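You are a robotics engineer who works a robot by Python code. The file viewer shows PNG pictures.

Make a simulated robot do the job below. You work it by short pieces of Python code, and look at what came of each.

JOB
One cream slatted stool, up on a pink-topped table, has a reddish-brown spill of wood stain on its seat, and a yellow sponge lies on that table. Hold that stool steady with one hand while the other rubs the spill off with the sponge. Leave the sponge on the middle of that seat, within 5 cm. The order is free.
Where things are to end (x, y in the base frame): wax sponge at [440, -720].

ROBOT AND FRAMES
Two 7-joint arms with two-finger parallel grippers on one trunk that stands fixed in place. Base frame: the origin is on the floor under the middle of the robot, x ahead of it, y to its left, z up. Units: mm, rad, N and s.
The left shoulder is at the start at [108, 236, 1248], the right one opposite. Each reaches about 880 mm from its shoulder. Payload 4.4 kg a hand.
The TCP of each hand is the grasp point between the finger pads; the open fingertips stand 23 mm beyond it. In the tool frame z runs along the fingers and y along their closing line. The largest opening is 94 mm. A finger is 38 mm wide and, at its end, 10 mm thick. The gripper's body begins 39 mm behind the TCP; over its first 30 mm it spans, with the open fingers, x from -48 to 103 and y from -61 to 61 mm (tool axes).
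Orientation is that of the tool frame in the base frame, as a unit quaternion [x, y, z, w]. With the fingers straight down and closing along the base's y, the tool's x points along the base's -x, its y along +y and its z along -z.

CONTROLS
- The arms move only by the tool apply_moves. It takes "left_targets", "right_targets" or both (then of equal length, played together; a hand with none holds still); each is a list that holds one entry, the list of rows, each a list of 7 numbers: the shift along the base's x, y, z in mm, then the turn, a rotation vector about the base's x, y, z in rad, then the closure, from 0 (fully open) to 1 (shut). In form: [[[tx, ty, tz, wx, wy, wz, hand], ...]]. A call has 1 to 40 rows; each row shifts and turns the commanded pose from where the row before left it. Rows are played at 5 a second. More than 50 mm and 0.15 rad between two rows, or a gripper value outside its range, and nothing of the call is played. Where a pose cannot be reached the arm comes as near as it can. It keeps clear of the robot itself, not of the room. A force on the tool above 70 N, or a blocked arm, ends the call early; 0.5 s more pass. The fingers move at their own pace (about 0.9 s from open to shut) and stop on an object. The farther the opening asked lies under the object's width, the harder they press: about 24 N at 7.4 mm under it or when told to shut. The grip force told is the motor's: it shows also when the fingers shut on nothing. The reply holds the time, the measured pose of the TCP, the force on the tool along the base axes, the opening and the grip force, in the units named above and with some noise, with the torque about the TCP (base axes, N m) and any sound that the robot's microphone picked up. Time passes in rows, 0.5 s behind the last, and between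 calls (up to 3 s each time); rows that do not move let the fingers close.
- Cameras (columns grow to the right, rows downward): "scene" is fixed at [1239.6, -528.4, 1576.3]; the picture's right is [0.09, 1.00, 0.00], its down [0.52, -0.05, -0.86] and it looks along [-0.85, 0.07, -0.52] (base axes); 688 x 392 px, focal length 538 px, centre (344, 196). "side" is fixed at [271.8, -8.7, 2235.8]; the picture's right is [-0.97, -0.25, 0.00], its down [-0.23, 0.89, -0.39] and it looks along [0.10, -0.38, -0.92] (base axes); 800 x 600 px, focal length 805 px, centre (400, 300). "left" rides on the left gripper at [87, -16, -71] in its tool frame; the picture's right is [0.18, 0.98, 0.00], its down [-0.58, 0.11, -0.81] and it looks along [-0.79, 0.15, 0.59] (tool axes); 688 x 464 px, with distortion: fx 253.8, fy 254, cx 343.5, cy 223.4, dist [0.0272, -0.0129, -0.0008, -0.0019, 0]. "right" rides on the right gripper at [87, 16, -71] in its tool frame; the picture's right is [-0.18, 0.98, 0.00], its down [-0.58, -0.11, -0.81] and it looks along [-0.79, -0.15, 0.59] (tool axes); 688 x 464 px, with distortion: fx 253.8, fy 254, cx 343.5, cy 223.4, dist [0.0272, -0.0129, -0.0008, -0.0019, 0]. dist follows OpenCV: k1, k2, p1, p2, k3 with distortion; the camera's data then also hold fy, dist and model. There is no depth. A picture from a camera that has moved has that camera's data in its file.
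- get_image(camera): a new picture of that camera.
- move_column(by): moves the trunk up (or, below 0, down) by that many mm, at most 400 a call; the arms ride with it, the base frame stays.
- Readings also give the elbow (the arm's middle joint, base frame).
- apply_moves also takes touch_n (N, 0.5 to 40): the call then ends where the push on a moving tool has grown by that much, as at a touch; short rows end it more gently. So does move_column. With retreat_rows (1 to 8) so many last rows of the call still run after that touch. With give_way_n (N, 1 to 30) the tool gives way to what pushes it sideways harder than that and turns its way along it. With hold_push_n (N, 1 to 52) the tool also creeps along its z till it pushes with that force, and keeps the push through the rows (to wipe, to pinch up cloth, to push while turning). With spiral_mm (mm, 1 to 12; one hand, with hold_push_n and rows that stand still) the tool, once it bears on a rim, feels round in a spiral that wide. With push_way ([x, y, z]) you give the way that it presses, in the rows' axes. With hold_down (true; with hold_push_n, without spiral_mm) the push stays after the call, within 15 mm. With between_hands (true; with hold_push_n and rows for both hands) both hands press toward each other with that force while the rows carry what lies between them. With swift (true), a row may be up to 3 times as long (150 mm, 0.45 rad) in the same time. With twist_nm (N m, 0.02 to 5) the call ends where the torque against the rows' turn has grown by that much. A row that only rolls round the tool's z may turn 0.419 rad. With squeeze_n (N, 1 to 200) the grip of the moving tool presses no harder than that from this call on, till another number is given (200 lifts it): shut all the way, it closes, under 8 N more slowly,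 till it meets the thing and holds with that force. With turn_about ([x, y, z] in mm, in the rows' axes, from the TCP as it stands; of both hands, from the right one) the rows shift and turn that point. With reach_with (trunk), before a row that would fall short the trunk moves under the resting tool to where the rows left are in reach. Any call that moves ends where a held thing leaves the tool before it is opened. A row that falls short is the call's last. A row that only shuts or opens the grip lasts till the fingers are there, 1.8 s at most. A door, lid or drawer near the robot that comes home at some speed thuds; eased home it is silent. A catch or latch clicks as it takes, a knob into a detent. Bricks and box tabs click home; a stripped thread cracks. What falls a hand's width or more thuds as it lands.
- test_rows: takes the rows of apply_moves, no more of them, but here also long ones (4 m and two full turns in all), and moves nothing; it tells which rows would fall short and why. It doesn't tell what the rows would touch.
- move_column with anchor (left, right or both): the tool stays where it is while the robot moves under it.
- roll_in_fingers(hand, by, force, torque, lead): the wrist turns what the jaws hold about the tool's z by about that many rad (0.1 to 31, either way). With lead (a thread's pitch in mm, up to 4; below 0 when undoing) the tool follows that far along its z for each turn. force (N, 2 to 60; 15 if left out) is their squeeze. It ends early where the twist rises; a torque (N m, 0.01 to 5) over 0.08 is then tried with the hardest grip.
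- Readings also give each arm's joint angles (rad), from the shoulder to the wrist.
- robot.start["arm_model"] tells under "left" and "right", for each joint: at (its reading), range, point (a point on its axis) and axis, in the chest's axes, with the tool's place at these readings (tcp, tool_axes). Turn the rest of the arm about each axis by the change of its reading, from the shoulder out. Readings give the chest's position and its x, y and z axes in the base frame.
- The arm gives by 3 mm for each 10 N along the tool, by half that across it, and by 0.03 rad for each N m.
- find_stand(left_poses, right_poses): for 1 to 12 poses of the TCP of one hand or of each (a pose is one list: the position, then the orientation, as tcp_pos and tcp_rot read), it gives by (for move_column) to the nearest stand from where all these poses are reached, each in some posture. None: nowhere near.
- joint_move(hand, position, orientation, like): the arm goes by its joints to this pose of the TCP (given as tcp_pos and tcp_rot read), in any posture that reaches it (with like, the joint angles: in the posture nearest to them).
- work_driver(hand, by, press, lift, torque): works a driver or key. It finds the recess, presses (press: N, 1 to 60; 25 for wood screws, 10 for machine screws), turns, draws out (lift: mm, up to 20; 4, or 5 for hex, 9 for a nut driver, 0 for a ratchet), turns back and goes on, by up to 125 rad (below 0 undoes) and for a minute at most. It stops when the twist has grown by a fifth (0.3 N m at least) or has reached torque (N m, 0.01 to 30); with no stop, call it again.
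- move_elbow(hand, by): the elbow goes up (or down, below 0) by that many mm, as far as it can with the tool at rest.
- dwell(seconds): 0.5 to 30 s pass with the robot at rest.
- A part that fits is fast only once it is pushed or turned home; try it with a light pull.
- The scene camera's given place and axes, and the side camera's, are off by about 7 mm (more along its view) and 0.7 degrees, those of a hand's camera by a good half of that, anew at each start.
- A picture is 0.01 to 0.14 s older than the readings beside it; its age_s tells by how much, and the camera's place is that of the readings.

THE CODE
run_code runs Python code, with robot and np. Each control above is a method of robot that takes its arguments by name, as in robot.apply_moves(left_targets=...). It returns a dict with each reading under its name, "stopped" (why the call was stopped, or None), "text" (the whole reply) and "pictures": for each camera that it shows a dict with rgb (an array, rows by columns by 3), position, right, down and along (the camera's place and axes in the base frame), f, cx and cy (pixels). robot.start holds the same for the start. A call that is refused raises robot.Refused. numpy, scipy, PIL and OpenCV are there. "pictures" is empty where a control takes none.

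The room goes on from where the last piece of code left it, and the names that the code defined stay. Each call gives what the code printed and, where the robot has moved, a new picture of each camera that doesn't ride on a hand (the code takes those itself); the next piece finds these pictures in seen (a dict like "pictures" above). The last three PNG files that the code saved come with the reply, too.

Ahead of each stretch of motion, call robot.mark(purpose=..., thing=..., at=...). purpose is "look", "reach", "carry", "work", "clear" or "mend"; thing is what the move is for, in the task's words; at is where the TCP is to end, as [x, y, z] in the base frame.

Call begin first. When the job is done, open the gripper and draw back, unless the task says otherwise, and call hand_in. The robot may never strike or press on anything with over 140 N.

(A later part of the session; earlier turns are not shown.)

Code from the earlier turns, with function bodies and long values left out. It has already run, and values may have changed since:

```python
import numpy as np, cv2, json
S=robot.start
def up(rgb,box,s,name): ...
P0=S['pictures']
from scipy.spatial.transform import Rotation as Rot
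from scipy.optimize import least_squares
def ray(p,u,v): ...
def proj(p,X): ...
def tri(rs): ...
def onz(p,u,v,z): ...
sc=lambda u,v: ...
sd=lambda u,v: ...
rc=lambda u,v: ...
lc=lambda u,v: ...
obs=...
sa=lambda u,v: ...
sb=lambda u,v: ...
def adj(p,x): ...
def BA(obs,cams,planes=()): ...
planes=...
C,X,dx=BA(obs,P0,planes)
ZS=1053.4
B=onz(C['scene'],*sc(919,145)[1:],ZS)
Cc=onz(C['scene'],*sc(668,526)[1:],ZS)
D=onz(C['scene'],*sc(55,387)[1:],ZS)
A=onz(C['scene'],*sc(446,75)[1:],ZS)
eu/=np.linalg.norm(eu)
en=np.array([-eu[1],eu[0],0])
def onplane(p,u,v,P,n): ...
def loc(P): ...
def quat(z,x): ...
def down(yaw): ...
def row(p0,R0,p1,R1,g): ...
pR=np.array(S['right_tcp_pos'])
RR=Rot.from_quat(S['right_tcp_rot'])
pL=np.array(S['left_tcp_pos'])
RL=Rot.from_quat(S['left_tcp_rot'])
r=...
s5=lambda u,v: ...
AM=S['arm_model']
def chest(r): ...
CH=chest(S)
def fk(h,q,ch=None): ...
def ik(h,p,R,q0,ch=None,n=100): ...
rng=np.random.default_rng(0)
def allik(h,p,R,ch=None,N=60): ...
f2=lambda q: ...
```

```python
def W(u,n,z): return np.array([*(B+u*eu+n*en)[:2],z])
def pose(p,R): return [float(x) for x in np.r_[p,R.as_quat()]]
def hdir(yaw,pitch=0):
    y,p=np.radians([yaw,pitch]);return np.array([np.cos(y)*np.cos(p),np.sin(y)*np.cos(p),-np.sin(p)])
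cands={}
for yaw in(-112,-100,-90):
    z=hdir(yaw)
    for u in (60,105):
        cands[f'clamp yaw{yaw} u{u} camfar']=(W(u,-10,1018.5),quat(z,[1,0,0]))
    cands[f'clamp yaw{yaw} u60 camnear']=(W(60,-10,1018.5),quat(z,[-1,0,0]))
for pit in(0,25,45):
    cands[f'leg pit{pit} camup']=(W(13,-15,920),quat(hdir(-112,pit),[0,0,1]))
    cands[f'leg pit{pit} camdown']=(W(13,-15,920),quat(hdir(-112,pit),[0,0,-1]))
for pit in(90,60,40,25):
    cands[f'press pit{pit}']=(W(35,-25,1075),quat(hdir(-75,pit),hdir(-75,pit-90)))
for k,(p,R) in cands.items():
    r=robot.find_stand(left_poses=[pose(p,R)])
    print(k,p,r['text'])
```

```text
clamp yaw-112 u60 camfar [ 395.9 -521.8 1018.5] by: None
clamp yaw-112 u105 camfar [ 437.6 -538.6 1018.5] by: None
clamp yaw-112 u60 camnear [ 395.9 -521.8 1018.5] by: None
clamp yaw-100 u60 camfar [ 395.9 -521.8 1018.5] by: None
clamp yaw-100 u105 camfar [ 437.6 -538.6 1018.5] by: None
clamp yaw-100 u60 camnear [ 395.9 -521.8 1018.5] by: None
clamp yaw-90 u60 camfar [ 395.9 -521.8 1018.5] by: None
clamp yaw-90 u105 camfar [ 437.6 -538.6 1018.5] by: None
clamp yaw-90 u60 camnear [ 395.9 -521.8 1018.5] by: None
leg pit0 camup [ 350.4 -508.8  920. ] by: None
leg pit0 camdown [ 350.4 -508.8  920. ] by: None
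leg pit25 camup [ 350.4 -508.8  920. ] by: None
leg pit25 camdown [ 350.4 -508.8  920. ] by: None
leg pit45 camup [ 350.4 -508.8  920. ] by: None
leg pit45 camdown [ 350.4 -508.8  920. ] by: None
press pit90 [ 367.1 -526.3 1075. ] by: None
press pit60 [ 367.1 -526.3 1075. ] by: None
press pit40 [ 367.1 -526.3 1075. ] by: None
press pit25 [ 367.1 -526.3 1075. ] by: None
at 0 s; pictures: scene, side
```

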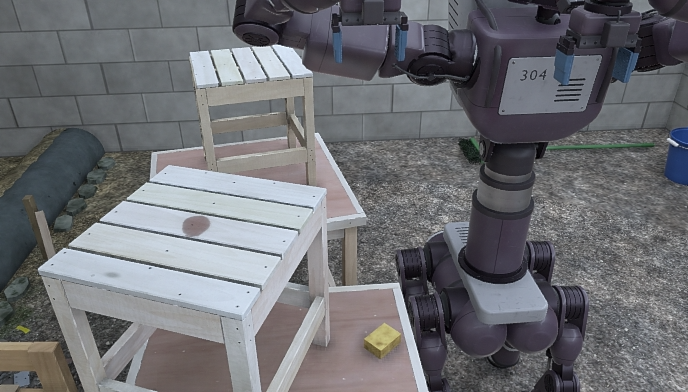

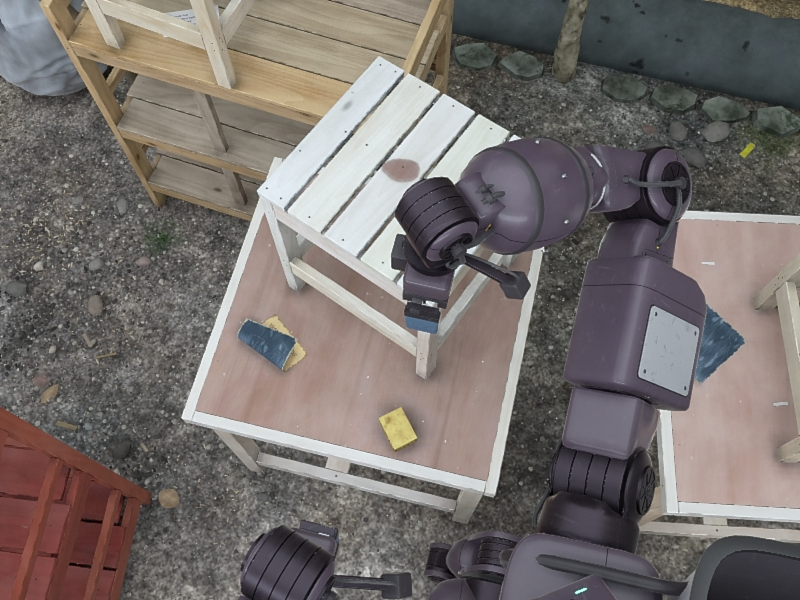

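```python
import time
t0=time.time()
for k in ['clamp yaw-90 u60 camfar','clamp yaw-90 u60 camnear','leg pit25 camup','leg pit25 camdown','press pit25']:
    p,R=cands[k]
    print(k,robot.test_rows(left_targets=[[row(pL,RL,p,R,0)]])['text'])
    for dz in(0,-120,-234):
        sol=allik('left',p,R,(CH[0]+[0,0,dz],CH[1]),N=8)
        print('  ',dz,len(sol),f2(sol[0]) if sol else '')
print(time.time()-t0)
for y in(-300,-400,-450,-480,-500):
    print(y,[robot.find_stand(left_poses=[pose([370,y,1020],quat(hdir(-88,10),x))])['text'] for x in([1,0,0],[-1,0,0],[0,0,1])])
print(time.time()-t0)
```

```text
clamp yaw-90 u60 camfar left hand would fall short: row 1 (row 1: the arm would meet the robot's body; short by 255.0 mm and 1.449 rad; no clear posture reaches the last pose from here; with reach_with the robot looks for a place from which the rows are in reach)
   0 0 
   -120 6  2.32 -0.40 -2.04  0.94 -0.90 -0.63  1.85
   -234 4  2.02 -0.23 -1.34  1.01 -0.78 -0.12  0.96
clamp yaw-90 u60 camnear left hand would fall short: row 1 (row 1: the arm would meet the robot's body; short by 92.0 mm and 0.279 rad; no clear posture reaches the last pose from here; with reach_with the robot looks for a place from which the rows are in reach)
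   0 0 
   -120 4  1.61 -0.37 -1.20  0.94 -0.46 -0.02 -3.00
   -234 5  2.03 -0.23 -1.35  1.01  2.31  0.13  1.03
leg pit25 camup left hand would fall short: row 1 (row 1: the arm would meet the robot's body; short by 134.0 mm and 0.349 rad; no clear posture reaches the last pose from here; with reach_with the robot looks for a place from which the rows are in reach)
   0 0 
   -120 0 
   -234 3  2.19 -0.29 -1.65  0.90  0.18  0.44 -1.36
leg pit25 camdown left hand would fall short: row 1 (row 1: the arm would meet the robot's body; short by 115.0 mm and 0.401 rad; no clear posture reaches the last pose from here; with reach_with the robot looks for a place from which the rows are in reach)
   0 0 
   -120 0 
   -234 4  2.22 -0.29 -1.68  0.89  0.27  0.44  1.73
press pit25 left hand would fall short: row 1 (row 1: the arm would meet the robot's body; short by 114.0 mm and 0.436 rad; no clear posture reaches the last pose from here; with reach_with the robot looks for a place from which the rows are in reach)
   0 0 
   -120 2  1.85 -0.40 -1.03  1.03 -2.39  0.72  0.70
   -234 0 
7.101681232452393
-300 ['by: 0.0', 'by: 0.0', 'by: 0.0']
-400 ['by: 0.0', 'by: -100.0', 'by: 0.0']
-450 ['by: None', 'by: None', 'by: None']
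-480 ['by: None', 'by: None', 'by: None']
-500 ['by: None', 'by: None', 'by: None']
10.680248737335205
at 0 s; pictures: scene, side
```

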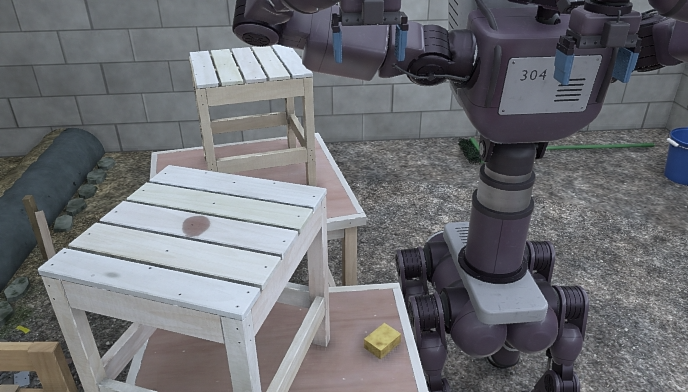

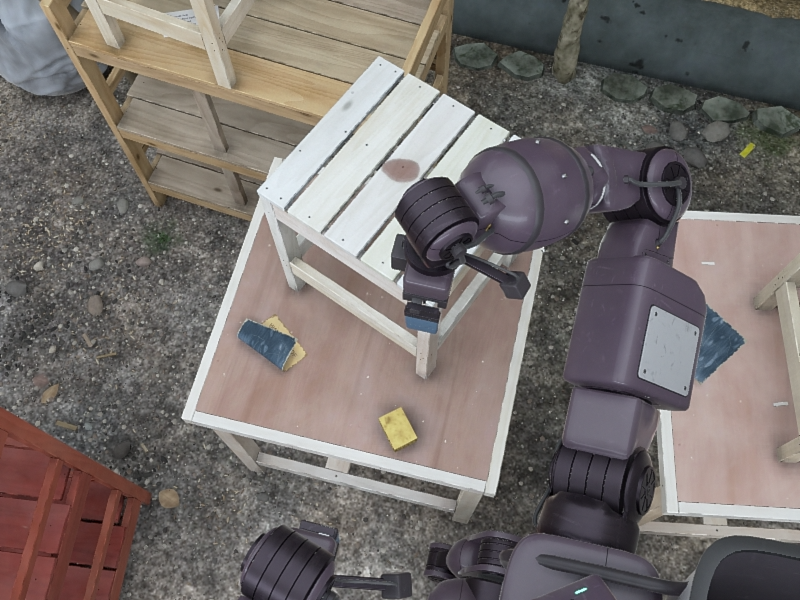

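```python
t0=time.time()
def stand(p,R,right=None):
    kw=dict(left_poses=[pose(p,R)])
    if right is not None: kw['right_poses']=[right]
    return robot.find_stand(**kw)['by']
def far(x,z,R,right=None):
    lo,hi=-330,-560;by=stand([x,lo,z],R,right)
    if by is None: return None
    for _ in range(5):
        m=(lo+hi)/2;b=stand([x,m,z],R,right)
        if b is None: hi=m
        else: lo=m;by=b
    return round(lo),by
for z,pit in((800,25),(920,15),(1030,10),(1150,0),(1300,0)):
    print(z,[(yaw,far(345,z,quat(hdir(yaw,pit),[0,0,1]))) for yaw in(-95,-80)],time.time()-t0)
rp=pose([447,-722,1086],down(-49.3))
print(far(345,1030,quat(hdir(-90,10),[0,0,1]),rp))
```

```text
800 [(-95, (-402, -200.0)), (-80, (-402, -100.0))] 1.4350168704986572
920 [(-95, (-423, -100.0)), (-80, (-416, -100.0))] 2.8896563053131104
1030 [(-95, (-431, 0.0)), (-80, (-402, 0.0))] 4.424368858337402
1150 [(-95, (-445, 0.0)), (-80, (-431, 0.0))] 6.79184365272522
1300 [(-95, (-452, 100.0)), (-80, (-431, 100.0))] 9.860808372497559
(-423, 0.0)
at 0 s; pictures: scene, side
```

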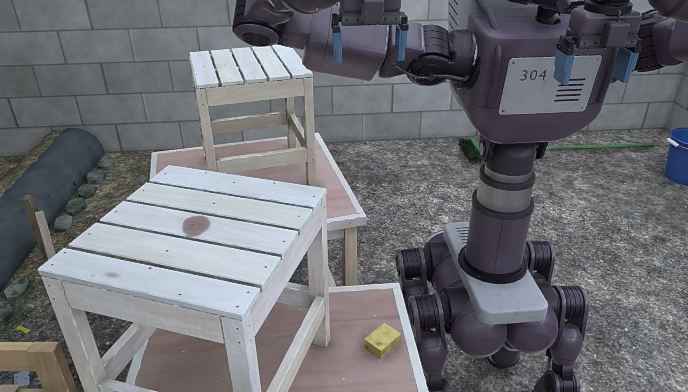

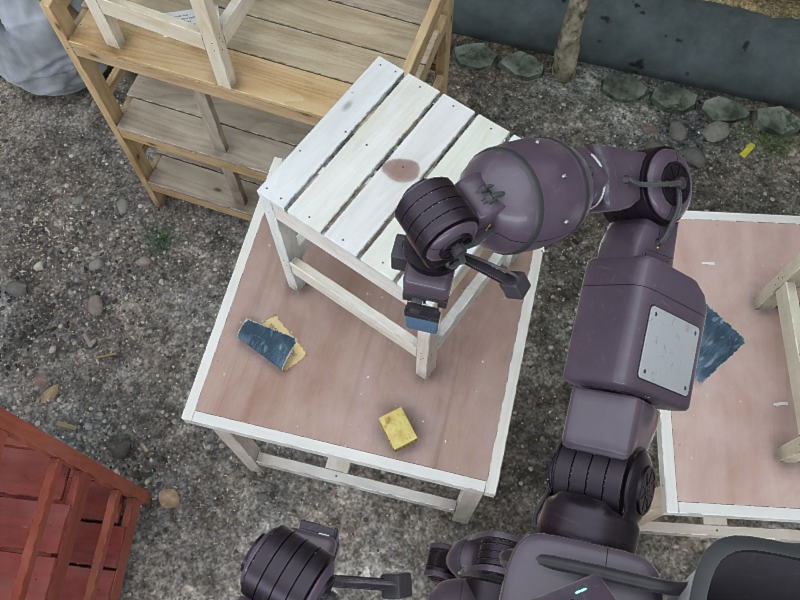

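```python
import re
def probe(x,z,R,verbose=False):
    p1=np.array([x+30,-300,z]);p2=np.array([x,-380,z])
    rows=[row(pL,RL,p1,R,0),row(p1,R,p2,R,0)]+[[0,-5,0,0,0,0,0]]*34
    t=robot.test_rows(left_targets=[rows])['text']
    if verbose: print(t)
    m=re.search(r'rows? (\d+)',t)
    return -380-5*(int(m.group(1))-3) if m else -550
t0=time.time()
print(probe(345,1050,quat(hdir(-100,15),[0,0,1]),True),time.time()-t0)
print(probe(345,1050,quat(hdir(-100,15),[-1,0,0]),True),time.time()-t0)
for z in(950,1050,1150,1250,1350):
    print(z,[(yaw,pit,probe(345,z,quat(hdir(yaw,pit),[-1,0,0.5]))) for yaw in(-95,-108) for pit in(0,20,40)],time.time()-t0)
```

```text
left hand would fall short: row 16, 17, 18, 19, 20, 21, 22, 23, 24, 25, 26, 27, 28, 29, 30, 31, 32, 33, 34, 35, 36 (row 16: the arm would meet the robot's body; short by 5.0 mm and 0.0 rad; no clear posture reaches the last pose from here; with reach_with the robot looks for a place from which the rows are in reach)
-445 0.8584005832672119
left hand would fall short: row 16, 17, 18, 19, 20, 21, 22, 23, 24, 25, 26, 27, 28, 29, 30, 31, 32, 33, 34, 35, 36 (row 16: the arm would meet the robot's body; short by 5.0 mm and 0.0 rad; no clear posture reaches the last pose from here; with reach_with the robot looks for a place from which the rows are in reach)
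-445 1.9255619049072266
950 [(-95, 0, -410), (-95, 20, -395), (-95, 40, -405), (-108, 0, -375), (-108, 20, -415), (-108, 40, -405)] 9.085203647613525
1050 [(-95, 0, -440), (-95, 20, -440), (-95, 40, -415), (-108, 0, -385), (-108, 20, -440), (-108, 40, -410)] 15.192260265350342
1150 [(-95, 0, -445), (-95, 20, -440), (-95, 40, -410), (-108, 0, -440), (-108, 20, -440), (-108, 40, -410)] 21.24706268310547
1250 [(-95, 0, -445), (-95, 20, -430), (-95, 40, -390), (-108, 0, -445), (-108, 20, -425), (-108, 40, -395)] 27.566141366958618
1350 [(-95, 0, -435), (-95, 20, -405), (-95, 40, -375), (-108, 0, -435), (-108, 20, -410), (-108, 40, -380)] 34.008652448654175
at 0 s; pictures: scene, side
```

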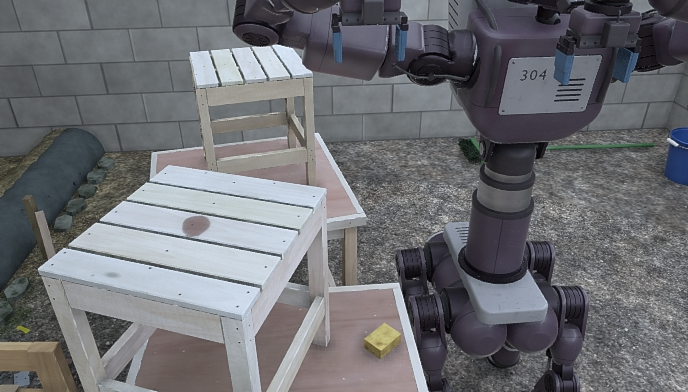

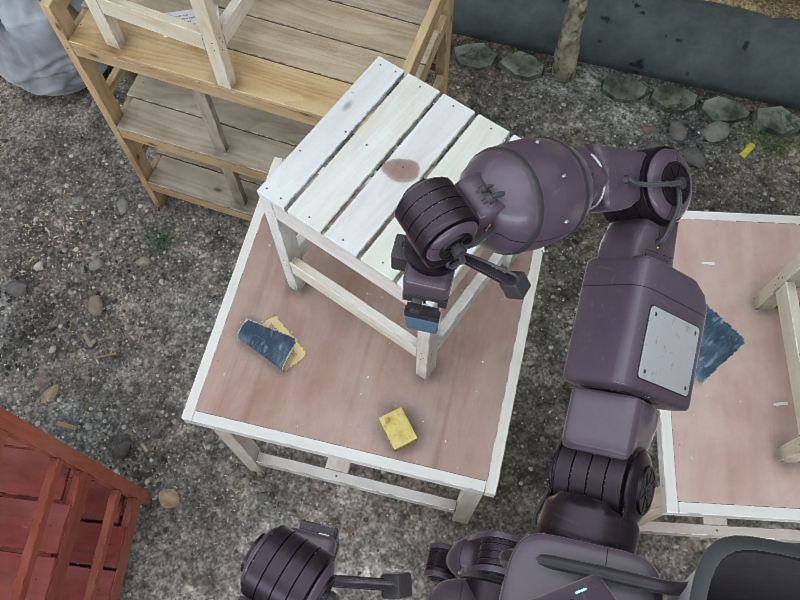

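```python
t0=time.time()
Rm=quat(hdir(-90,0),[0,0,1])
for z in(950,1030,1100,1200,1300,1400,1500,1580):
    print(z,[(x,probe(x,z,Rm)) for x in(250,320,380,430,480,540)],round(time.time()-t0))
for nm,uv in dict(farL=sd(313,352),farR=sd(1120,622),nearL=sd(37,1134),nearR=sd(977,1365),t2a=('side',665,515),t2b=('side',690,211)).items():
    print(nm,onz(C['side'],*uv[1:],649))
for uv in (sc(318,725),sc(378,605),sc(810,430),('scene',367,220),('scene',152,153),('scene',318,134)):
    print(onz(C['scene'],*uv[1:],649))
```

```text
950 [(250, -375), (320, -405), (380, -390), (430, -375), (480, -375), (540, -375)] 6
1030 [(250, -405), (320, -430), (380, -445), (430, -385), (480, -380), (540, -390)] 11
1100 [(250, -410), (320, -440), (380, -455), (430, -455), (480, -425), (540, -430)] 16
1200 [(250, -410), (320, -440), (380, -455), (430, -460), (480, -455), (540, -440)] 22
1300 [(250, -385), (320, -430), (380, -445), (430, -450), (480, -450), (540, -430)] 27
1400 [(250, -400), (320, -395), (380, -375), (430, -425), (480, -430), (540, -415)] 34
1500 [(250, -375), (320, -375), (380, -375), (430, -375), (480, -405), (540, -375)] 42
1580 [(250, -485), (320, -465), (380, -450), (430, -430), (480, -405), (540, -375)] 48
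farL [ 802.1 -930.4  649. ]
farR [ 159.5 -847.2  649. ]
nearL [ 800.5 -298.   649. ]
nearR [ 158.2 -297.   649. ]
t2a [-164.4 -336.6  649. ]
t2b [ -143.5 -1013.5   649. ]
[ 422.7 -931.2  649. ]
[ 309.8 -914.7  649. ]
[ 134.8 -583.5  649. ]
[-144.2 -345.2  649. ]
[ -690.9 -1115.2   649. ]
[-801.3 -467.7  649. ]
at 0 s; pictures: scene, side
```

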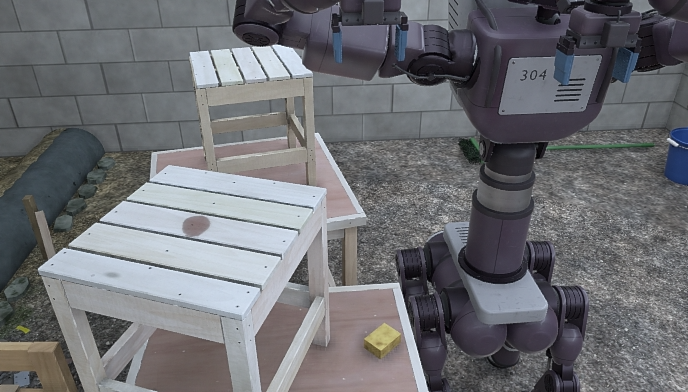

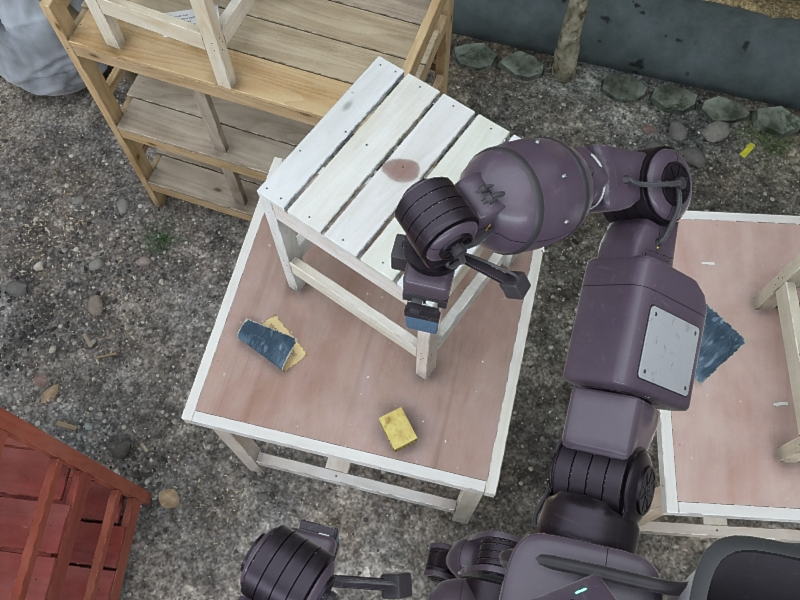

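```python
def probe2(via,x,z,R,y0=-400):
    rows=[];p,Rr=pL,RL
    for v in via+[[x,y0,z]]:
        rows.append(row(np.array(p,float),Rr,v,R,0));p,Rr=v,R
    n=len(rows);rows+=[[0,-5,0,0,0,0,0]]*30
    t=robot.test_rows(left_targets=[rows])['text']
    m=re.search(r'rows? (\d+)',t)
    w=re.search(r'\(row \d+: ([^;]*);',t)
    return (y0-5*(int(m.group(1))-n-1),w.group(1)[:22]) if m else y0-150
via=[[280,-300,1580],[250,-440,1560]]
for z in(1500,1420,1350,1290):
    print(z,[(x,pit,probe2(via,x,z,quat(hdir(-82,pit),[0,0,1]))) for x in(260,345) for pit in(15,30)])
print()
for (x,z) in((335,1070),(345,1020),(345,950)):
    print(x,z,[(yaw,pit,far(x,z,quat(hdir(yaw,pit),[0,0,1]))) for yaw in(-80,-95,-110) for pit in(0,15,35)])
```

```text
1500 [(260, 15, (-395, 'the arm would meet the')), (260, 30, (-395, 'the arm would meet the')), (345, 15, (-395, 'the arm would meet the')), (345, 30, (-395, 'the arm would meet the'))]
1420 [(260, 15, (-395, 'the arm would meet the')), (260, 30, (-395, 'the arm would meet the')), (345, 15, (-395, 'the arm would meet the')), (345, 30, (-395, 'the arm would meet the'))]
1350 [(260, 15, (-395, 'the arm would meet the')), (260, 30, (-395, 'the arm would meet the')), (345, 15, (-395, 'the arm would meet the')), (345, 30, (-395, 'the arm would meet the'))]
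1290 [(260, 15, (-395, 'the arm would meet the')), (260, 30, (-395, 'the arm would meet the')), (345, 15, (-395, 'the arm would meet the')), (345, 30, (-395, 'the arm would meet the'))]

335 1070 [(-80, 0, (-416, 0.0)), (-80, 15, (-423, 0.0)), (-80, 35, (-388, 0.0)), (-95, 0, (-395, 0.0)), (-95, 15, (-438, 0.0)), (-95, 35, (-402, 0.0)), (-110, 0, (-416, -100.0)), (-110, 15, (-438, 0.0)), (-110, 35, (-416, 0.0))]
345 1020 [(-80, 0, (-416, -100.0)), (-80, 15, (-416, 0.0)), (-80, 35, (-409, 0.0)), (-95, 0, (-423, -100.0)), (-95, 15, (-431, 0.0)), (-95, 35, (-416, 0.0)), (-110, 0, (-438, -100.0)), (-110, 15, (-431, 0.0)), (-110, 35, (-416, 0.0))]
345 950 [(-80, 0, (-380, -100.0)), (-80, 15, (-409, -100.0)), (-80, 35, (-388, 0.0)), (-95, 0, (-445, -100.0)), (-95, 15, (-409, 0.0)), (-95, 35, (-402, -100.0)), (-110, 0, (-445, -100.0)), (-110, 15, (-438, -100.0)), (-110, 35, (-380, -100.0))]
at 0 s; pictures: scene, side
```

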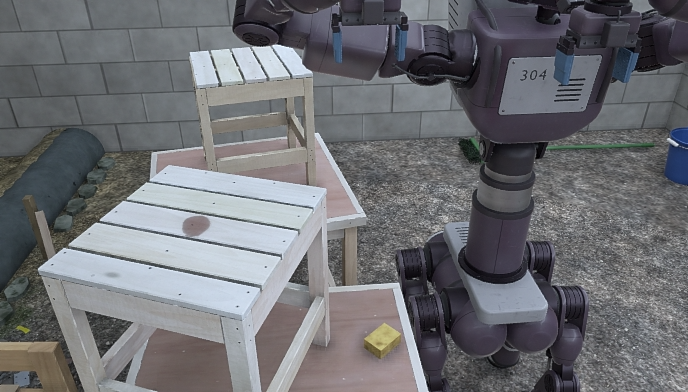

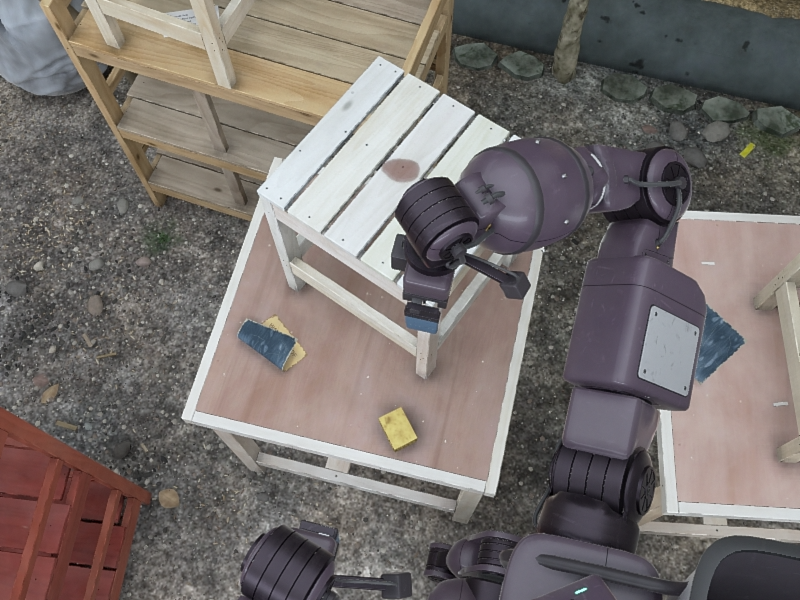

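```python
CEN0=(A+B+Cc+D)/4;YAW0=np.degrees(np.arctan2(eu[1],eu[0]));HU,HN=180,174
def dbox(P,c,yaw,h):
    Q=Rot.from_euler('z',-yaw,degrees=True).apply(P-c);d=np.abs(Q)-h
    return np.linalg.norm(np.maximum(d,0),axis=1)+np.minimum(d.max(1),0)
def spheres(h,q,ch):
    t,Rt,p,_=fk(h,q,ch);o=[]
    for s in np.linspace(0.3,.85,4):o.append(('upper',p[1]+(p[3]-p[1])*s,78))
    o.append(('elbow',p[3],62))
    for s,r in((.2,55),(.35,62),(.5,70),(.62,70),(.8,52),(1,58)):o.append(('fore%.1f'%s,p[3]+(p[5]-p[3])*s,r))
    o.append(('wr',p[6],60))
    for x in(-48,0,50,103):
        for y in(-61,0,61):
            for z in(-39,-90):o.append(('body',t+Rt@[x,y,z],0))
    for x in(-19,19):
        for y in(-57,57):o.append(('tip',t+Rt@[x,y,23],0))
    return o
def clear(h,q,ch,cen=None,yaw=None,skip=()):
    cen=CEN0 if cen is None else cen;yaw=YAW0 if yaw is None else yaw
    o=[x for x in spheres(h,q,ch) if x[0] not in skip];P=np.array([x[1] for x in o]);r=np.array([x[2] for x in o])
    ds=dbox(P,np.array([cen[0],cen[1],851]),yaw,np.array([HU,HN,202.5]))-r
    dt=dbox(P,np.array([479,-618,325]),0,np.array([321,321,325]))-r
    return f'stool {ds.min():.0f} {o[ds.argmin()][0]}; table {dt.min():.0f} {o[dt.argmin()][0]}'
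ch2=(CH[0]+[0,0,-150],CH[1])
for q in allik('right',[372,-374,681],down(-49.3),ch2,N=70):
    if q[5]>0: print(f2(q),fk('right',q,ch2)[2][3],clear('right',q,ch2))
print()
for x in(375,400):
    print(x,[(yaw,pit,probe(x,1105,quat(hdir(yaw,pit),[0,0,1]))) for yaw in(-90,-98,-108) for pit in(0,10)])
```

```text
1.69  1.29 -2.56  2.19 -2.28  0.53 -0.76 [ 340.6 -528.2 1152.2] stool -45 fore0.3; table 8 tip
 1.58  1.38 -2.39  2.20 -2.22  0.61 -0.89 [ 314.4 -550.2 1136.5] stool -53 fore0.3; table 8 tip
 1.28  1.48 -2.00  2.21 -2.15  0.77 -1.06 [ 268.6 -579.8 1102.5] stool -43 fore0.5; table 8 tip
 1.27  1.48 -2.00  2.21 -2.15  0.77 -1.06 [ 268.4 -579.9 1102.6] stool -43 fore0.5; table 8 tip
 0.84  1.51 -1.48  2.21 -2.12  0.94 -1.20 [ 222.4 -598.8 1060.9] stool -28 fore0.6; table 8 tip
 0.70  1.50 -1.30  2.21 -2.11  0.99 -1.24 [ 207.9 -602.5 1046.1] stool -25 fore0.6; table 8 tip
 0.46  1.46 -1.01  2.20 -2.11  1.09 -1.31 [ 180.9 -606.1 1016.2] stool -18 fore0.6; table 8 tip
 0.41  1.44 -0.94  2.20 -2.11  1.12 -1.33 [ 173.7 -606.3 1007.7] stool -15 fore0.6; table 8 tip
 0.24  1.36 -0.72  2.20 -2.13  1.22 -1.40 [ 148.7 -603.9  976.1] stool -6 fore0.6; table 8 tip
 0.17  1.31 -0.62  2.19 -2.15  1.28 -1.44 [ 135.7 -600.5  958.2] stool -1 fore0.6; table 8 tip
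-0.01  1.05 -0.29  2.18 -2.25  1.53 -1.62 [  84.8 -565.9  875.7] stool 22 fore0.6; table 8 tip
-0.03  1.00 -0.25  2.18 -2.27  1.57 -1.65 [  77.9 -557.1  862.1] stool 26 fore0.6; table 8 tip
-0.07  0.79 -0.09  2.18 -2.39  1.75 -1.82 [  54.4 -508.6  805.4] stool 41 body; table 8 tip
-0.08  0.61  0.02  2.18 -2.51  1.87 -1.97 [  44.8 -460.9  766.7] stool 41 body; table 8 tip
 1.48 -0.40  2.27  2.20  2.23  1.35  2.30 [390.3 -40.7 938.2] stool 41 body; table 8 tip
 1.49 -0.40  2.27  2.20  2.23  1.34  2.30 [391.8 -41.3 940.1] stool 41 body; table 8 tip
 1.62 -0.28  2.45  2.19  2.19  1.20  2.19 [422.7 -60.9 984.1] stool 41 body; table 8 tip
 1.70 -0.18  2.57  2.19  2.17  1.10  2.11 [ 442.2  -81.3 1016. ] stool 41 body; table 8 tip
 1.70 -0.18  2.57  2.19  2.17  1.10  2.11 [ 442.2  -81.4 1016.1] stool 41 body; table 8 tip

375 [(-90, 0, -455), (-90, 10, -450), (-98, 0, -455), (-98, 10, -455), (-108, 0, -450), (-108, 10, -450)]
400 [(-90, 0, -455), (-90, 10, -450), (-98, 0, -430), (-98, 10, -455), (-108, 0, -445), (-108, 10, -445)]
at 0 s; pictures: scene, side
```

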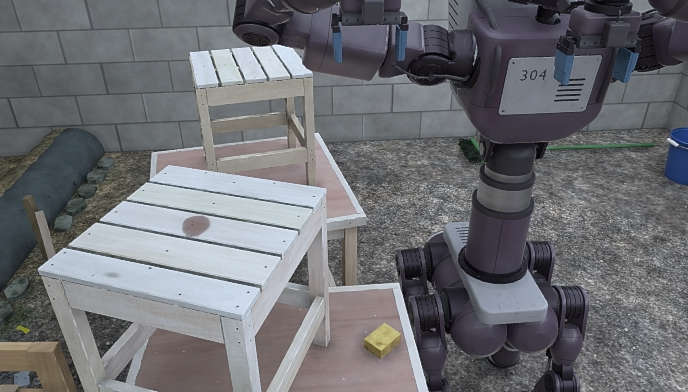

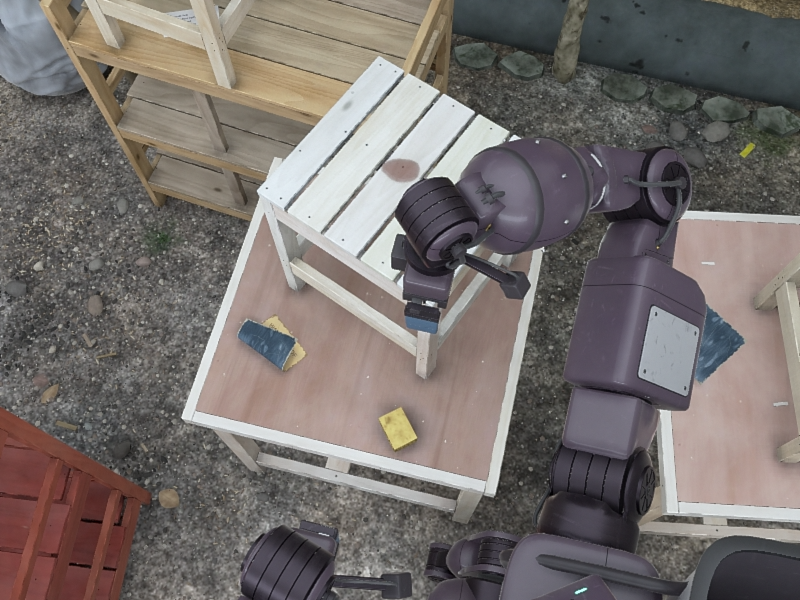

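```python
qR0=np.array(S['right_joint angles'])
def jpath(h,q0,q1,ch,n=10,**kw):
    for s in np.linspace(0,1,n+1):
        q=q0+(q1-q0)*s;t,Rt,p,_=fk(h,q,ch)
        print('  %.1f'%s,t,'tilt %.0f'%np.degrees(np.arccos(min(1,-Rt[2,2]))),'elb',p[3],clear(h,q,ch,**kw))
Rg=down(-49.3)
for pg,seed in(([366,-352,780],[-0.1,0.6,-0.1,2.1,-2.6,1.7,-2.0]),([360,-330,820],[-0.1,0.7,-0.1,2.1,-2.5,1.7,-2.0])):
    q1,e=ik('right',np.array(pg,float),Rg,seed);print(pg,f2(q1),e)
    jpath('right',qR0,q1,CH)
```

```text
[366, -352, 780] -0.10  0.58 -0.09  2.10 -2.59  1.74 -1.95 1.7313818071935005e-06
  0.0 [ 332.5 -413.  1321.9] tilt 0 elb [  96.3 -607.6 1320.9] stool 246 tip; table 530 upper
  0.1 [ 346.6 -455.4 1277.7] tilt 2 elb [  79.  -616.8 1279.1] stool 200 tip; table 518 upper
  0.2 [ 355.6 -491.4 1225.7] tilt 3 elb [  63.8 -620.4 1235.1] stool 147 tip; table 505 upper
  0.3 [ 360.3 -518.4 1167.3] tilt 3 elb [  51.1 -618.4 1189.8] stool 88 tip; table 476 upper
  0.4 [ 362.  -533.9 1104.4] tilt 2 elb [  40.9 -610.5 1144. ] stool 26 tip; table 429 tip
  0.5 [ 361.8 -536.4 1039.4] tilt 1 elb [  33.4 -596.8 1098.6] stool -34 tip; table 365 tip
  0.6 [ 361.  -525.2  975.2] tilt 1 elb [  28.7 -577.2 1054.5] stool -40 body; table 302 tip
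  0.7 [ 360.4 -500.1  914.5] tilt 1 elb [  26.6 -552.2 1012.8] stool -64 wr; table 241 tip
  0.8 [ 360.8 -462.   860.1] tilt 2 elb [  27.  -522.   974.1] stool -28 wr; table 186 tip
  0.9 [ 362.7 -412.1  814.5] tilt 1 elb [  29.6 -487.1  939.5] stool 3 body; table 140 tip
  1.0 [ 366. -352.  780.] tilt 0 elb [  34.2 -448.2  909.6] stool 62 body; table 107 tip
[360, -330, 820] -0.08  0.63 -0.13  2.23 -2.54  1.83 -1.83 0.0001406394145859278
  0.0 [ 332.5 -413.  1321.9] tilt 0 elb [  96.3 -607.6 1320.9] stool 246 tip; table 530 upper
  0.1 [ 344.1 -452.  1276.6] tilt 1 elb [  80.2 -616.5 1280.6] stool 200 tip; table 518 upper
  0.2 [ 351.1 -483.7 1224.9] tilt 1 elb [  66.3 -620.4 1238.3] stool 148 tip; table 506 upper
  0.3 [ 354.5 -506.  1168.2] tilt 0 elb [  54.9 -619.1 1194.5] stool 92 tip; table 480 upper
  0.4 [ 355.5 -516.9 1108.5] tilt 1 elb [  46.  -612.3 1150.1] stool 32 tip; table 435 tip
  0.5 [ 355.3 -515.5 1048.1] tilt 2 elb [  39.9 -600.1 1106. ] stool -21 tip; table 374 tip
  0.6 [ 354.8 -501.2  989.5] tilt 2 elb [  36.4 -582.5 1063. ] stool -24 body; table 314 tip
  0.7 [ 354.8 -474.5  935.1] tilt 3 elb [  35.5 -559.7 1021.9] stool -39 wr; table 259 tip
  0.8 [ 355.6 -436.1  887.4] tilt 3 elb [  37.  -532.   983.6] stool -11 body; table 211 tip
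  0.9 [ 357.5 -387.3  848.4] tilt 2 elb [  40.7 -499.8  948.9] stool 26 body; table 173 tip
  1.0 [ 360. -330.  820.] tilt 0 elb [  46.1 -463.7  918.5] stool 80 fore0.6; table 147 tip
at 0 s; pictures: none, as the robot has not moved
```

```python
def ik6(h,p,R,seed,j,val,ch=None):
    def res(q):
        t,Rt,_,_=fk(h,q,ch);return np.r_[(t-p)/100,Rot.from_matrix(R.as_matrix()@Rt.T).as_rotvec()*3,0.3*(q[j]-val)]
    lo,hi=np.array(AM[h]['range']).T
    s=least_squares(res,np.clip(seed,lo+1e-3,hi-1e-3),bounds=(lo,hi));return s.x,np.linalg.norm(s.fun)
pg=np.array([368,-360,770.]);q1,e=ik6('right',pg,Rg,[-0.1,0.6,-0.1,2.1,-2.6,1.7,-2.0],1,0.58)
print(f2(q1),e)
for pv in([385,-320,1080],[380,-300,1040]):
    qv,e=ik6('right',np.array(pv,float),down(-25),(qR0+q1)/2,5,1.85);print(pv,f2(qv),e)
    jpath('right',qR0,qv,CH,6);jpath('right',qv,q1,CH,6)
```

```text
-0.11  0.58 -0.09  2.07 -2.59  1.71 -1.97 3.4386651262766542e-15
[385, -320, 1080]  0.45  1.33 -0.13  2.46 -1.57  1.85 -1.63 3.0765371821205276e-09
  0.0 [ 332.5 -413.  1321.9] tilt 0 elb [  96.3 -607.6 1320.9] stool 246 tip; table 530 upper
  0.2 [ 342.3 -424.2 1278.2] tilt 1 elb [  95.7 -614.6 1290.5] stool 202 tip; table 520 upper
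  0.3 [ 352.6 -425.  1232.9] tilt 1 elb [ 102.7 -618.9 1258.4] stool 157 tip; table 509 upper
  0.5 [ 363.4 -414.2 1188.4] tilt 1 elb [ 117.1 -619.8 1226.2] stool 114 tip; table 499 upper
  0.7 [ 373.6 -391.9 1146.9] tilt 1 elb [ 138.7 -616.9 1195.8] stool 83 tip; table 472 upper
  0.8 [ 381.4 -359.7 1110.4] tilt 1 elb [ 166.6 -609.5 1168.8] stool 84 tip; table 437 tip
  1.0 [ 385. -320. 1080.] tilt 0 elb [ 199.6 -597.5 1146.9] stool 70 elbow; table 407 tip
  0.0 [ 385. -320. 1080.] tilt 0 elb [ 199.6 -597.5 1146.9] stool 70 elbow; table 407 tip
  0.2 [ 407.7 -323.4 1038.6] tilt 4 elb [ 188.6 -585.6 1095.6] stool 41 fore0.5; table 362 tip
  0.3 [ 422.2 -329.6  991.6] tilt 6 elb [ 169.2 -568.5 1047.1] stool 8 fore0.5; table 312 tip
  0.5 [ 426.9 -337.9  939.8] tilt 7 elb [ 142.4 -546.1 1002.9] stool 2 fore0.6; table 260 tip
  0.7 [ 420.  -346.9  884.2] tilt 6 elb [ 109.7 -518.5  964.6] stool 15 fore0.6; table 205 tip
  0.8 [ 400.5 -354.9  826.8] tilt 4 elb [  72.7 -485.9  933.4] stool 39 fore0.6; table 150 tip
  1.0 [ 368. -360.  770.] tilt 0 elb [  33.2 -448.6  910. ] stool 54 body; table 97 tip
[380, -300, 1040]  0.44  1.24 -0.24  2.49 -1.71  1.85 -1.59 1.762564472340527e-10
  0.0 [ 332.5 -413.  1321.9] tilt 0 elb [  96.3 -607.6 1320.9] stool 246 tip; table 530 upper
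  0.2 [ 343.3 -428.8 1269.9] tilt 1 elb [  93.9 -615.6 1284.8] stool 194 tip; table 518 upper
  0.3 [ 354.1 -430.9 1215.7] tilt 2 elb [ 100.2 -620.  1246.3] stool 140 tip; table 506 upper
  0.5 [ 364.8 -417.8 1162.5] tilt 2 elb [ 115.3 -619.7 1207.5] stool 88 tip; table 484 upper
  0.7 [ 374.2 -389.7 1113.9] tilt 2 elb [ 138.7 -614.2 1170.7] stool 59 tip; table 439 tip
  0.8 [ 380.1 -349.1 1072.6] tilt 2 elb [ 169.3 -603.  1137.9] stool 79 fore0.5; table 398 tip
  1.0 [ 380. -300. 1040.] tilt 0 elb [ 205.7 -585.9 1111.1] stool 47 elbow; table 367 tip
  0.0 [ 380. -300. 1040.] tilt 0 elb [ 205.7 -585.9 1111.1] stool 47 elbow; table 367 tip
  0.2 [ 400.6 -302.4 1005.2] tilt 4 elb [ 190.4 -572.8 1066.6] stool 24 fore0.5; table 328 tip
  0.3 [ 414.5 -309.2  965.6] tilt 6 elb [ 168.3 -555.8 1025.1] stool 10 fore0.5; table 287 tip
  0.5 [ 419.8 -319.7  921.3] tilt 7 elb [ 140.3 -534.8  987.7] stool 18 fore0.6; table 242 tip
  0.7 [ 414.8 -332.8  873. ] tilt 6 elb [ 107.6 -509.8  955.5] stool 28 fore0.6; table 194 tip
  0.8 [ 397.8 -346.8  821.9] tilt 4 elb [  71.4 -481.1  929.4] stool 45 fore0.6; table 145 tip
  1.0 [ 368. -360.  770.] tilt 0 elb [  33.2 -448.6  910. ] stool 54 body; table 97 tip
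at 0 s; pictures: none, as the robot has not moved
```

```python
from scipy.optimize import minimize
def cl(h,q,ch,cen=None,yaw=None):
    cen=CEN0 if cen is None else cen;yaw=YAW0 if yaw is None else yaw
    o=spheres(h,q,ch);P=np.array([x[1] for x in o]);r=np.array([x[2] for x in o])
    return dbox(P,np.array([cen[0],cen[1],851]),yaw,np.array([HU,HN,202.5]))-r
def optvia(h,qa,qb,seed,ch,want=65):
    lo,hi=np.array(AM[h]['range']).T
    def res(qv):
        Q=[qa+(qv-qa)*s for s in np.linspace(0,1,9)]+[qv+(qb-qv)*s for s in np.linspace(0,1,9)[1:]]
        F=[fk(h,q,ch) for q in Q];T=np.array([f[0] for f in F])
        r=[np.maximum(want-cl(h,q,ch),0)/5 for q in Q[1:-1]]
        return np.r_[np.concatenate(r),np.diff(T,axis=0).ravel()/20,np.array([f[1][:2,2] for f in F]).ravel()*2,(qv-(qa+qb)/2)*1.5]
    return least_squares(res,np.clip(seed,lo+.13,hi-.13),bounds=(lo+.12,hi-.12)).x
qv=optvia('right',qR0,q1,np.array([0,1.1,0.2,2.35,-1.7,1.85,-1.8]),CH);print(f2(qv))
jpath('right',qR0,qv,CH,6);jpath('right',qv,q1,CH,6)
tv,Rv,_,_=fk('right',qv);Rv=Rot.from_matrix(Rv)
print(robot.find_stand(right_poses=[pose(tv,Rv),pose(pg,Rg),pose([372,-374,681],Rg)])['text'])
```

```text
-0.09  0.80  0.03  2.39 -1.17  0.77 -2.22
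  0.0 [ 332.5 -413.  1321.9] tilt 0 elb [  96.3 -607.6 1320.9] stool 246 tip; table 530 upper
  0.2 [ 349.2 -418.9 1256.5] tilt 14 elb [  74.8 -618.8 1262.7] stool 169 tip; table 513 upper
  0.3 [ 364.1 -407.6 1193.1] tilt 28 elb [  58.6 -619.7 1200.7] stool 104 tip; table 484 upper
  0.5 [ 377.1 -378.1 1137. ] tilt 43 elb [  48.3 -609.7 1137. ] stool 83 body; table 431 tip
  0.7 [ 387.7 -332.  1093.9] tilt 58 elb [  43.9 -588.6 1074.3] stool 58 fore0.6; table 377 elbow
  0.8 [ 394.8 -273.  1068.4] tilt 73 elb [  45.2 -556.7 1015.3] stool 30 fore0.8; table 320 elbow
  1.0 [ 396.7 -207.3 1063.3] tilt 88 elb [  51.5 -515.   962.3] stool 62 fore0.6; table 268 elbow
  0.0 [ 396.7 -207.3 1063.3] tilt 88 elb [  51.5 -515.   962.3] stool 62 fore0.6; table 268 elbow
  0.2 [ 402.8 -215.5 1006.6] tilt 75 elb [  48.3 -504.8  952.5] stool 60 fore0.8; table 260 elbow
  0.3 [ 406.7 -232.   948.2] tilt 61 elb [  45.2 -494.3  943.2] stool 59 fore0.8; table 241 tip
  0.5 [ 406.3 -256.8  892. ] tilt 47 elb [  42.1 -483.4  934.2] stool 59 fore0.8; table 183 tip
  0.7 [ 399.9 -288.3  841.6] tilt 31 elb [  39.1 -472.1  925.7] stool 60 fore0.8; table 141 tip
  0.8 [ 387.  -323.9  800.2] tilt 16 elb [  36.1 -460.5  917.7] stool 63 fore0.8; table 112 tip
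  1.0 [ 368. -360.  770.] tilt 0 elb [  33.2 -448.6  910. ] stool 54 body; table 97 tip
by: 0.0
at 0 s; pictures: scene, side
```

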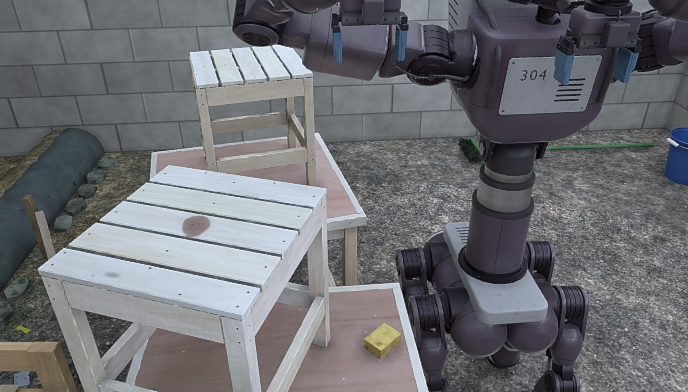

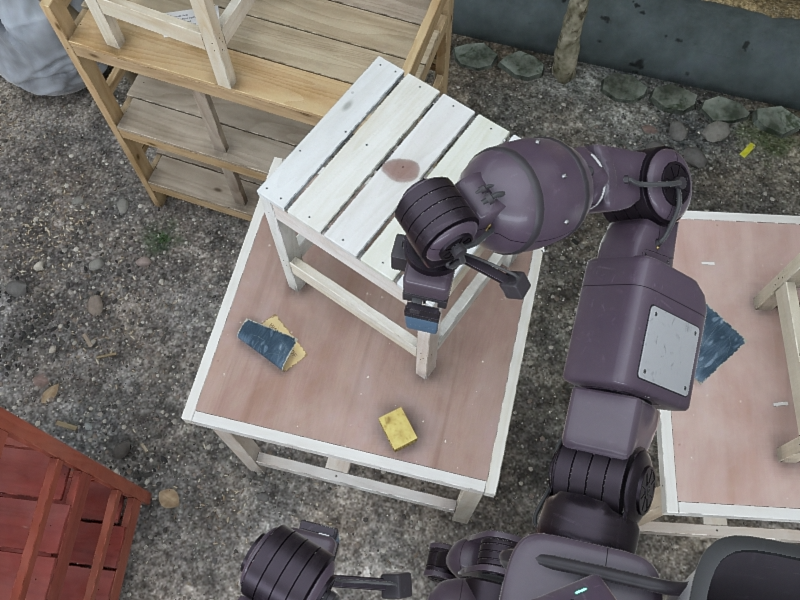

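```python
def optvia(h,qa,qb,seed,ch,want=55,wt=10):
    lo,hi=np.array(AM[h]['range']).T
    def res(qv):
        Q=[qa+(qv-qa)*s for s in np.linspace(0,1,11)]+[qv+(qb-qv)*s for s in np.linspace(0,1,9)[1:]]
        F=[fk(h,q,ch) for q in Q];T=np.array([f[0] for f in F])
        r=[np.maximum(want-cl(h,q,ch),0)/4 for q in Q[1:-1]]
        return np.r_[np.concatenate(r),np.diff(T,axis=0).ravel()/20,np.array([f[1][:2,2] for f in F]).ravel()*wt,(qv-(qa+qb)/2)*1.5]
    return least_squares(res,np.clip(seed,lo+.08,hi-.08),bounds=(lo+.07,hi-.07)).x
qv=optvia('right',qR0,q1,np.array([0.2,1.0,-0.2,2.4,-1.9,1.9,-1.6]),CH);print(f2(qv))
jpath('right',qR0,qv,CH,10);jpath('right',qv,q1,CH,6)
tv,Rv,_,_=fk('right',qv);print(Rv*100);Rv=Rot.from_matrix(Rv)
print(robot.find_stand(right_poses=[pose(tv,Rv),pose(pg,Rg),pose([372,-374,681],Rg)])['text'])
```

```text
-0.06  1.31 -0.30  2.44 -1.85  1.27  0.03
  0.0 [ 332.5 -413.  1321.9] tilt 0 elb [  96.3 -607.6 1320.9] stool 246 tip; table 530 upper
  0.1 [ 348.2 -422.8 1279.4] tilt 1 elb [  92.4 -612.3 1302.3] stool 202 tip; table 524 upper
  0.2 [ 359.9 -429.5 1234.6] tilt 2 elb [  89.2 -616.  1283. ] stool 156 tip; table 518 upper
  0.3 [ 367.4 -432.3 1188.3] tilt 3 elb [  86.7 -618.8 1262.8] stool 110 tip; table 512 upper
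  0.4 [ 370.9 -430.2 1141.5] tilt 4 elb [  84.9 -620.5 1242. ] stool 67 tip; table 467 tip
  0.5 [ 370.3 -422.8 1095.2] tilt 6 elb [  83.7 -621.  1220.8] stool 47 tip; table 420 tip
  0.6 [ 365.9 -409.7 1050.5] tilt 7 elb [  83.2 -620.4 1199.3] stool 46 body; table 373 tip
  0.7 [ 357.6 -390.9 1008.5] tilt 10 elb [  83.4 -618.4 1177.7] stool 43 wr; table 329 tip
  0.8 [ 345.7 -366.7  970.1] tilt 12 elb [  84.2 -615.3 1156.2] stool 44 wr; table 287 tip
  0.9 [ 330.1 -337.6  936.5] tilt 15 elb [  85.6 -610.9 1134.9] stool 46 fore0.8; table 250 tip
  1.0 [ 311.  -304.3  908.6] tilt 18 elb [  87.7 -605.3 1114. ] stool 51 fore0.6; table 218 tip
  0.0 [ 311.  -304.3  908.6] tilt 18 elb [  87.7 -605.3 1114. ] stool 51 fore0.6; table 218 tip
  0.2 [ 334.6 -314.3  888.6] tilt 16 elb [  78.2 -590.3 1072.9] stool 46 fore0.6; table 205 tip
  0.3 [ 353.8 -325.5  867.8] tilt 13 elb [  68.6 -570.4 1034. ] stool 45 fore0.6; table 191 tip
  0.5 [ 367.3 -336.9  845.6] tilt 10 elb [  59.1 -545.9  997.7] stool 47 fore0.6; table 165 tip
  0.7 [ 374.4 -347.5  821.9] tilt 8 elb [  49.9 -517.1  964.7] stool 52 fore0.6; table 141 tip
  0.8 [ 374.7 -355.7  796.5] tilt 4 elb [  41.2 -484.6  935.4] stool 59 fore0.8; table 119 tip
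  1.0 [ 368. -360.  770.] tilt 0 elb [  33.2 -448.6  910. ] stool 54 body; table 97 tip
[[ 69.2  71.8  -6.7]
 [ 69.9 -64.5  30.9]
 [ 17.9 -26.1 -94.9]]
by: 0.0
at 0 s; pictures: scene, side
```

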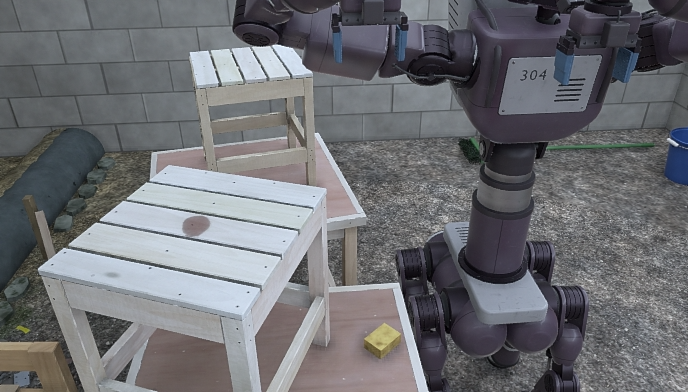

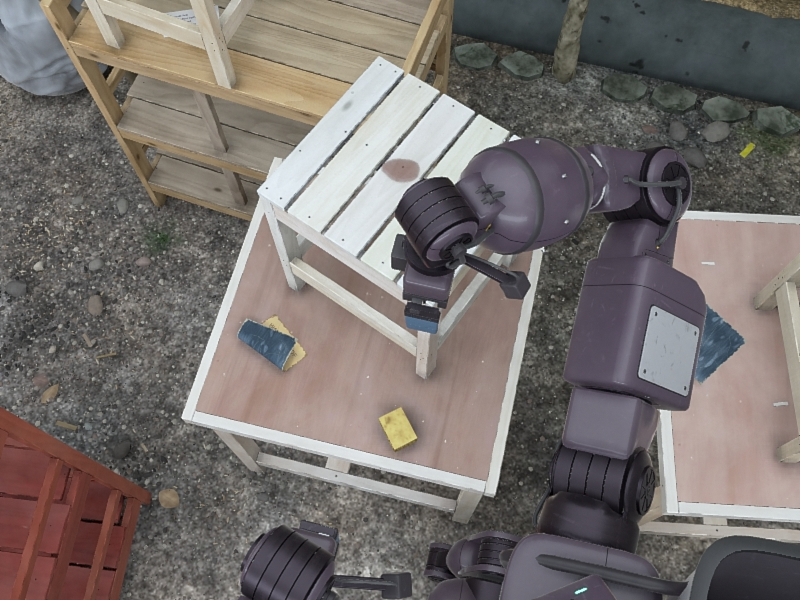

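```python
def optvia(h,qa,qb,seed,ch,Rwant,want=55,wt=10):
    lo,hi=np.array(AM[h]['range']).T
    def res(qv):
        Q=[qa+(qv-qa)*s for s in np.linspace(0,1,11)]+[qv+(qb-qv)*s for s in np.linspace(0,1,9)[1:]]
        F=[fk(h,q,ch) for q in Q];T=np.array([f[0] for f in F])
        r=[np.maximum(want-cl(h,q,ch),0)/4 for q in Q[1:-1]]
        return np.r_[np.concatenate(r),np.diff(T,axis=0).ravel()/20,np.array([f[1][:2,2] for f in F]).ravel()*wt,(qv-(qa+qb)/2)*1.5,30*(Rot.from_matrix(F[10][1])*Rwant.inv()).as_rotvec()[2]]
    return least_squares(res,np.clip(seed,lo+.08,hi-.08),bounds=(lo+.07,hi-.07)).x
qv=optvia('right',qR0,q1,np.array([0,1.2,-0.3,2.4,-1.9,1.4,-1.4]),CH,down(-49));print(f2(qv))
jpath('right',qR0,qv,CH,10);jpath('right',qv,q1,CH,6)
tv,Rv,_,_=fk('right',qv);print(Rv*100);Rv=Rot.from_matrix(Rv)
print(robot.find_stand(right_poses=[pose(tv,Rv)])['text'])
```

```text
-0.00  1.48 -0.50  2.44 -1.78  0.82 -1.56
  0.0 [ 332.5 -413.  1321.9] tilt 0 elb [  96.3 -607.6 1320.9] stool 246 tip; table 530 upper
  0.1 [ 354.9 -414.8 1277.3] tilt 2 elb [  95.9 -611.  1307.2] stool 200 tip; table 526 upper
  0.2 [ 372.1 -415.  1230.4] tilt 4 elb [  95.9 -614.1 1292.8] stool 152 tip; table 521 upper
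  0.3 [ 383.9 -412.4 1182.1] tilt 6 elb [  96.1 -616.6 1277.9] stool 105 tip; table 503 tip
  0.4 [ 390.  -406.2 1133.6] tilt 8 elb [  96.6 -618.6 1262.5] stool 63 tip; table 452 tip
  0.5 [ 390.3 -395.9 1085.9] tilt 11 elb [  97.3 -619.9 1246.8] stool 50 tip; table 402 tip
  0.6 [ 384.8 -381.1 1040.5] tilt 14 elb [  98.3 -620.6 1231. ] stool 40 body; table 354 tip
  0.7 [ 373.7 -361.8  998.4] tilt 17 elb [  99.5 -620.7 1215.1] stool 37 body; table 309 tip
  0.8 [ 357.2 -338.2  961. ] tilt 21 elb [ 101.  -620.1 1199.4] stool 47 body; table 269 tip
  0.9 [ 335.6 -311.1  929.4] tilt 25 elb [ 102.7 -618.8 1183.9] stool 44 fore0.8; table 234 tip
  1.0 [ 309.5 -281.2  904.5] tilt 30 elb [ 104.7 -616.9 1168.8] stool 54 fore0.6; table 207 tip
  0.0 [ 309.5 -281.2  904.5] tilt 30 elb [ 104.7 -616.9 1168.8] stool 54 fore0.6; table 207 tip
  0.2 [ 334.8 -288.3  883.5] tilt 26 elb [  94.6 -605.9 1116.3] stool 44 fore0.6; table 187 tip
  0.3 [ 357.9 -299.4  862.8] tilt 22 elb [  83.1 -587.4 1066.3] stool 43 fore0.6; table 169 tip
  0.5 [ 375.4 -314.3  841.8] tilt 18 elb [  70.8 -561.9 1019.8] stool 44 fore0.6; table 152 tip
  0.7 [ 384.4 -331.3  819.5] tilt 13 elb [  58.  -529.7  977.7] stool 49 fore0.6; table 134 tip
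  0.8 [ 382.3 -347.7  795.5] tilt 7 elb [  45.3 -491.7  940.9] stool 58 fore0.6; table 115 tip
  1.0 [ 368. -360.  770.] tilt 0 elb [  33.2 -448.6  910. ] stool 54 body; table 97 tip
[[-70.6  70.8   2.3]
 [ 61.9  60.1  50.5]
 [ 34.4  37.1 -86.3]]
by: 0.0
at 0 s; pictures: scene, side
```

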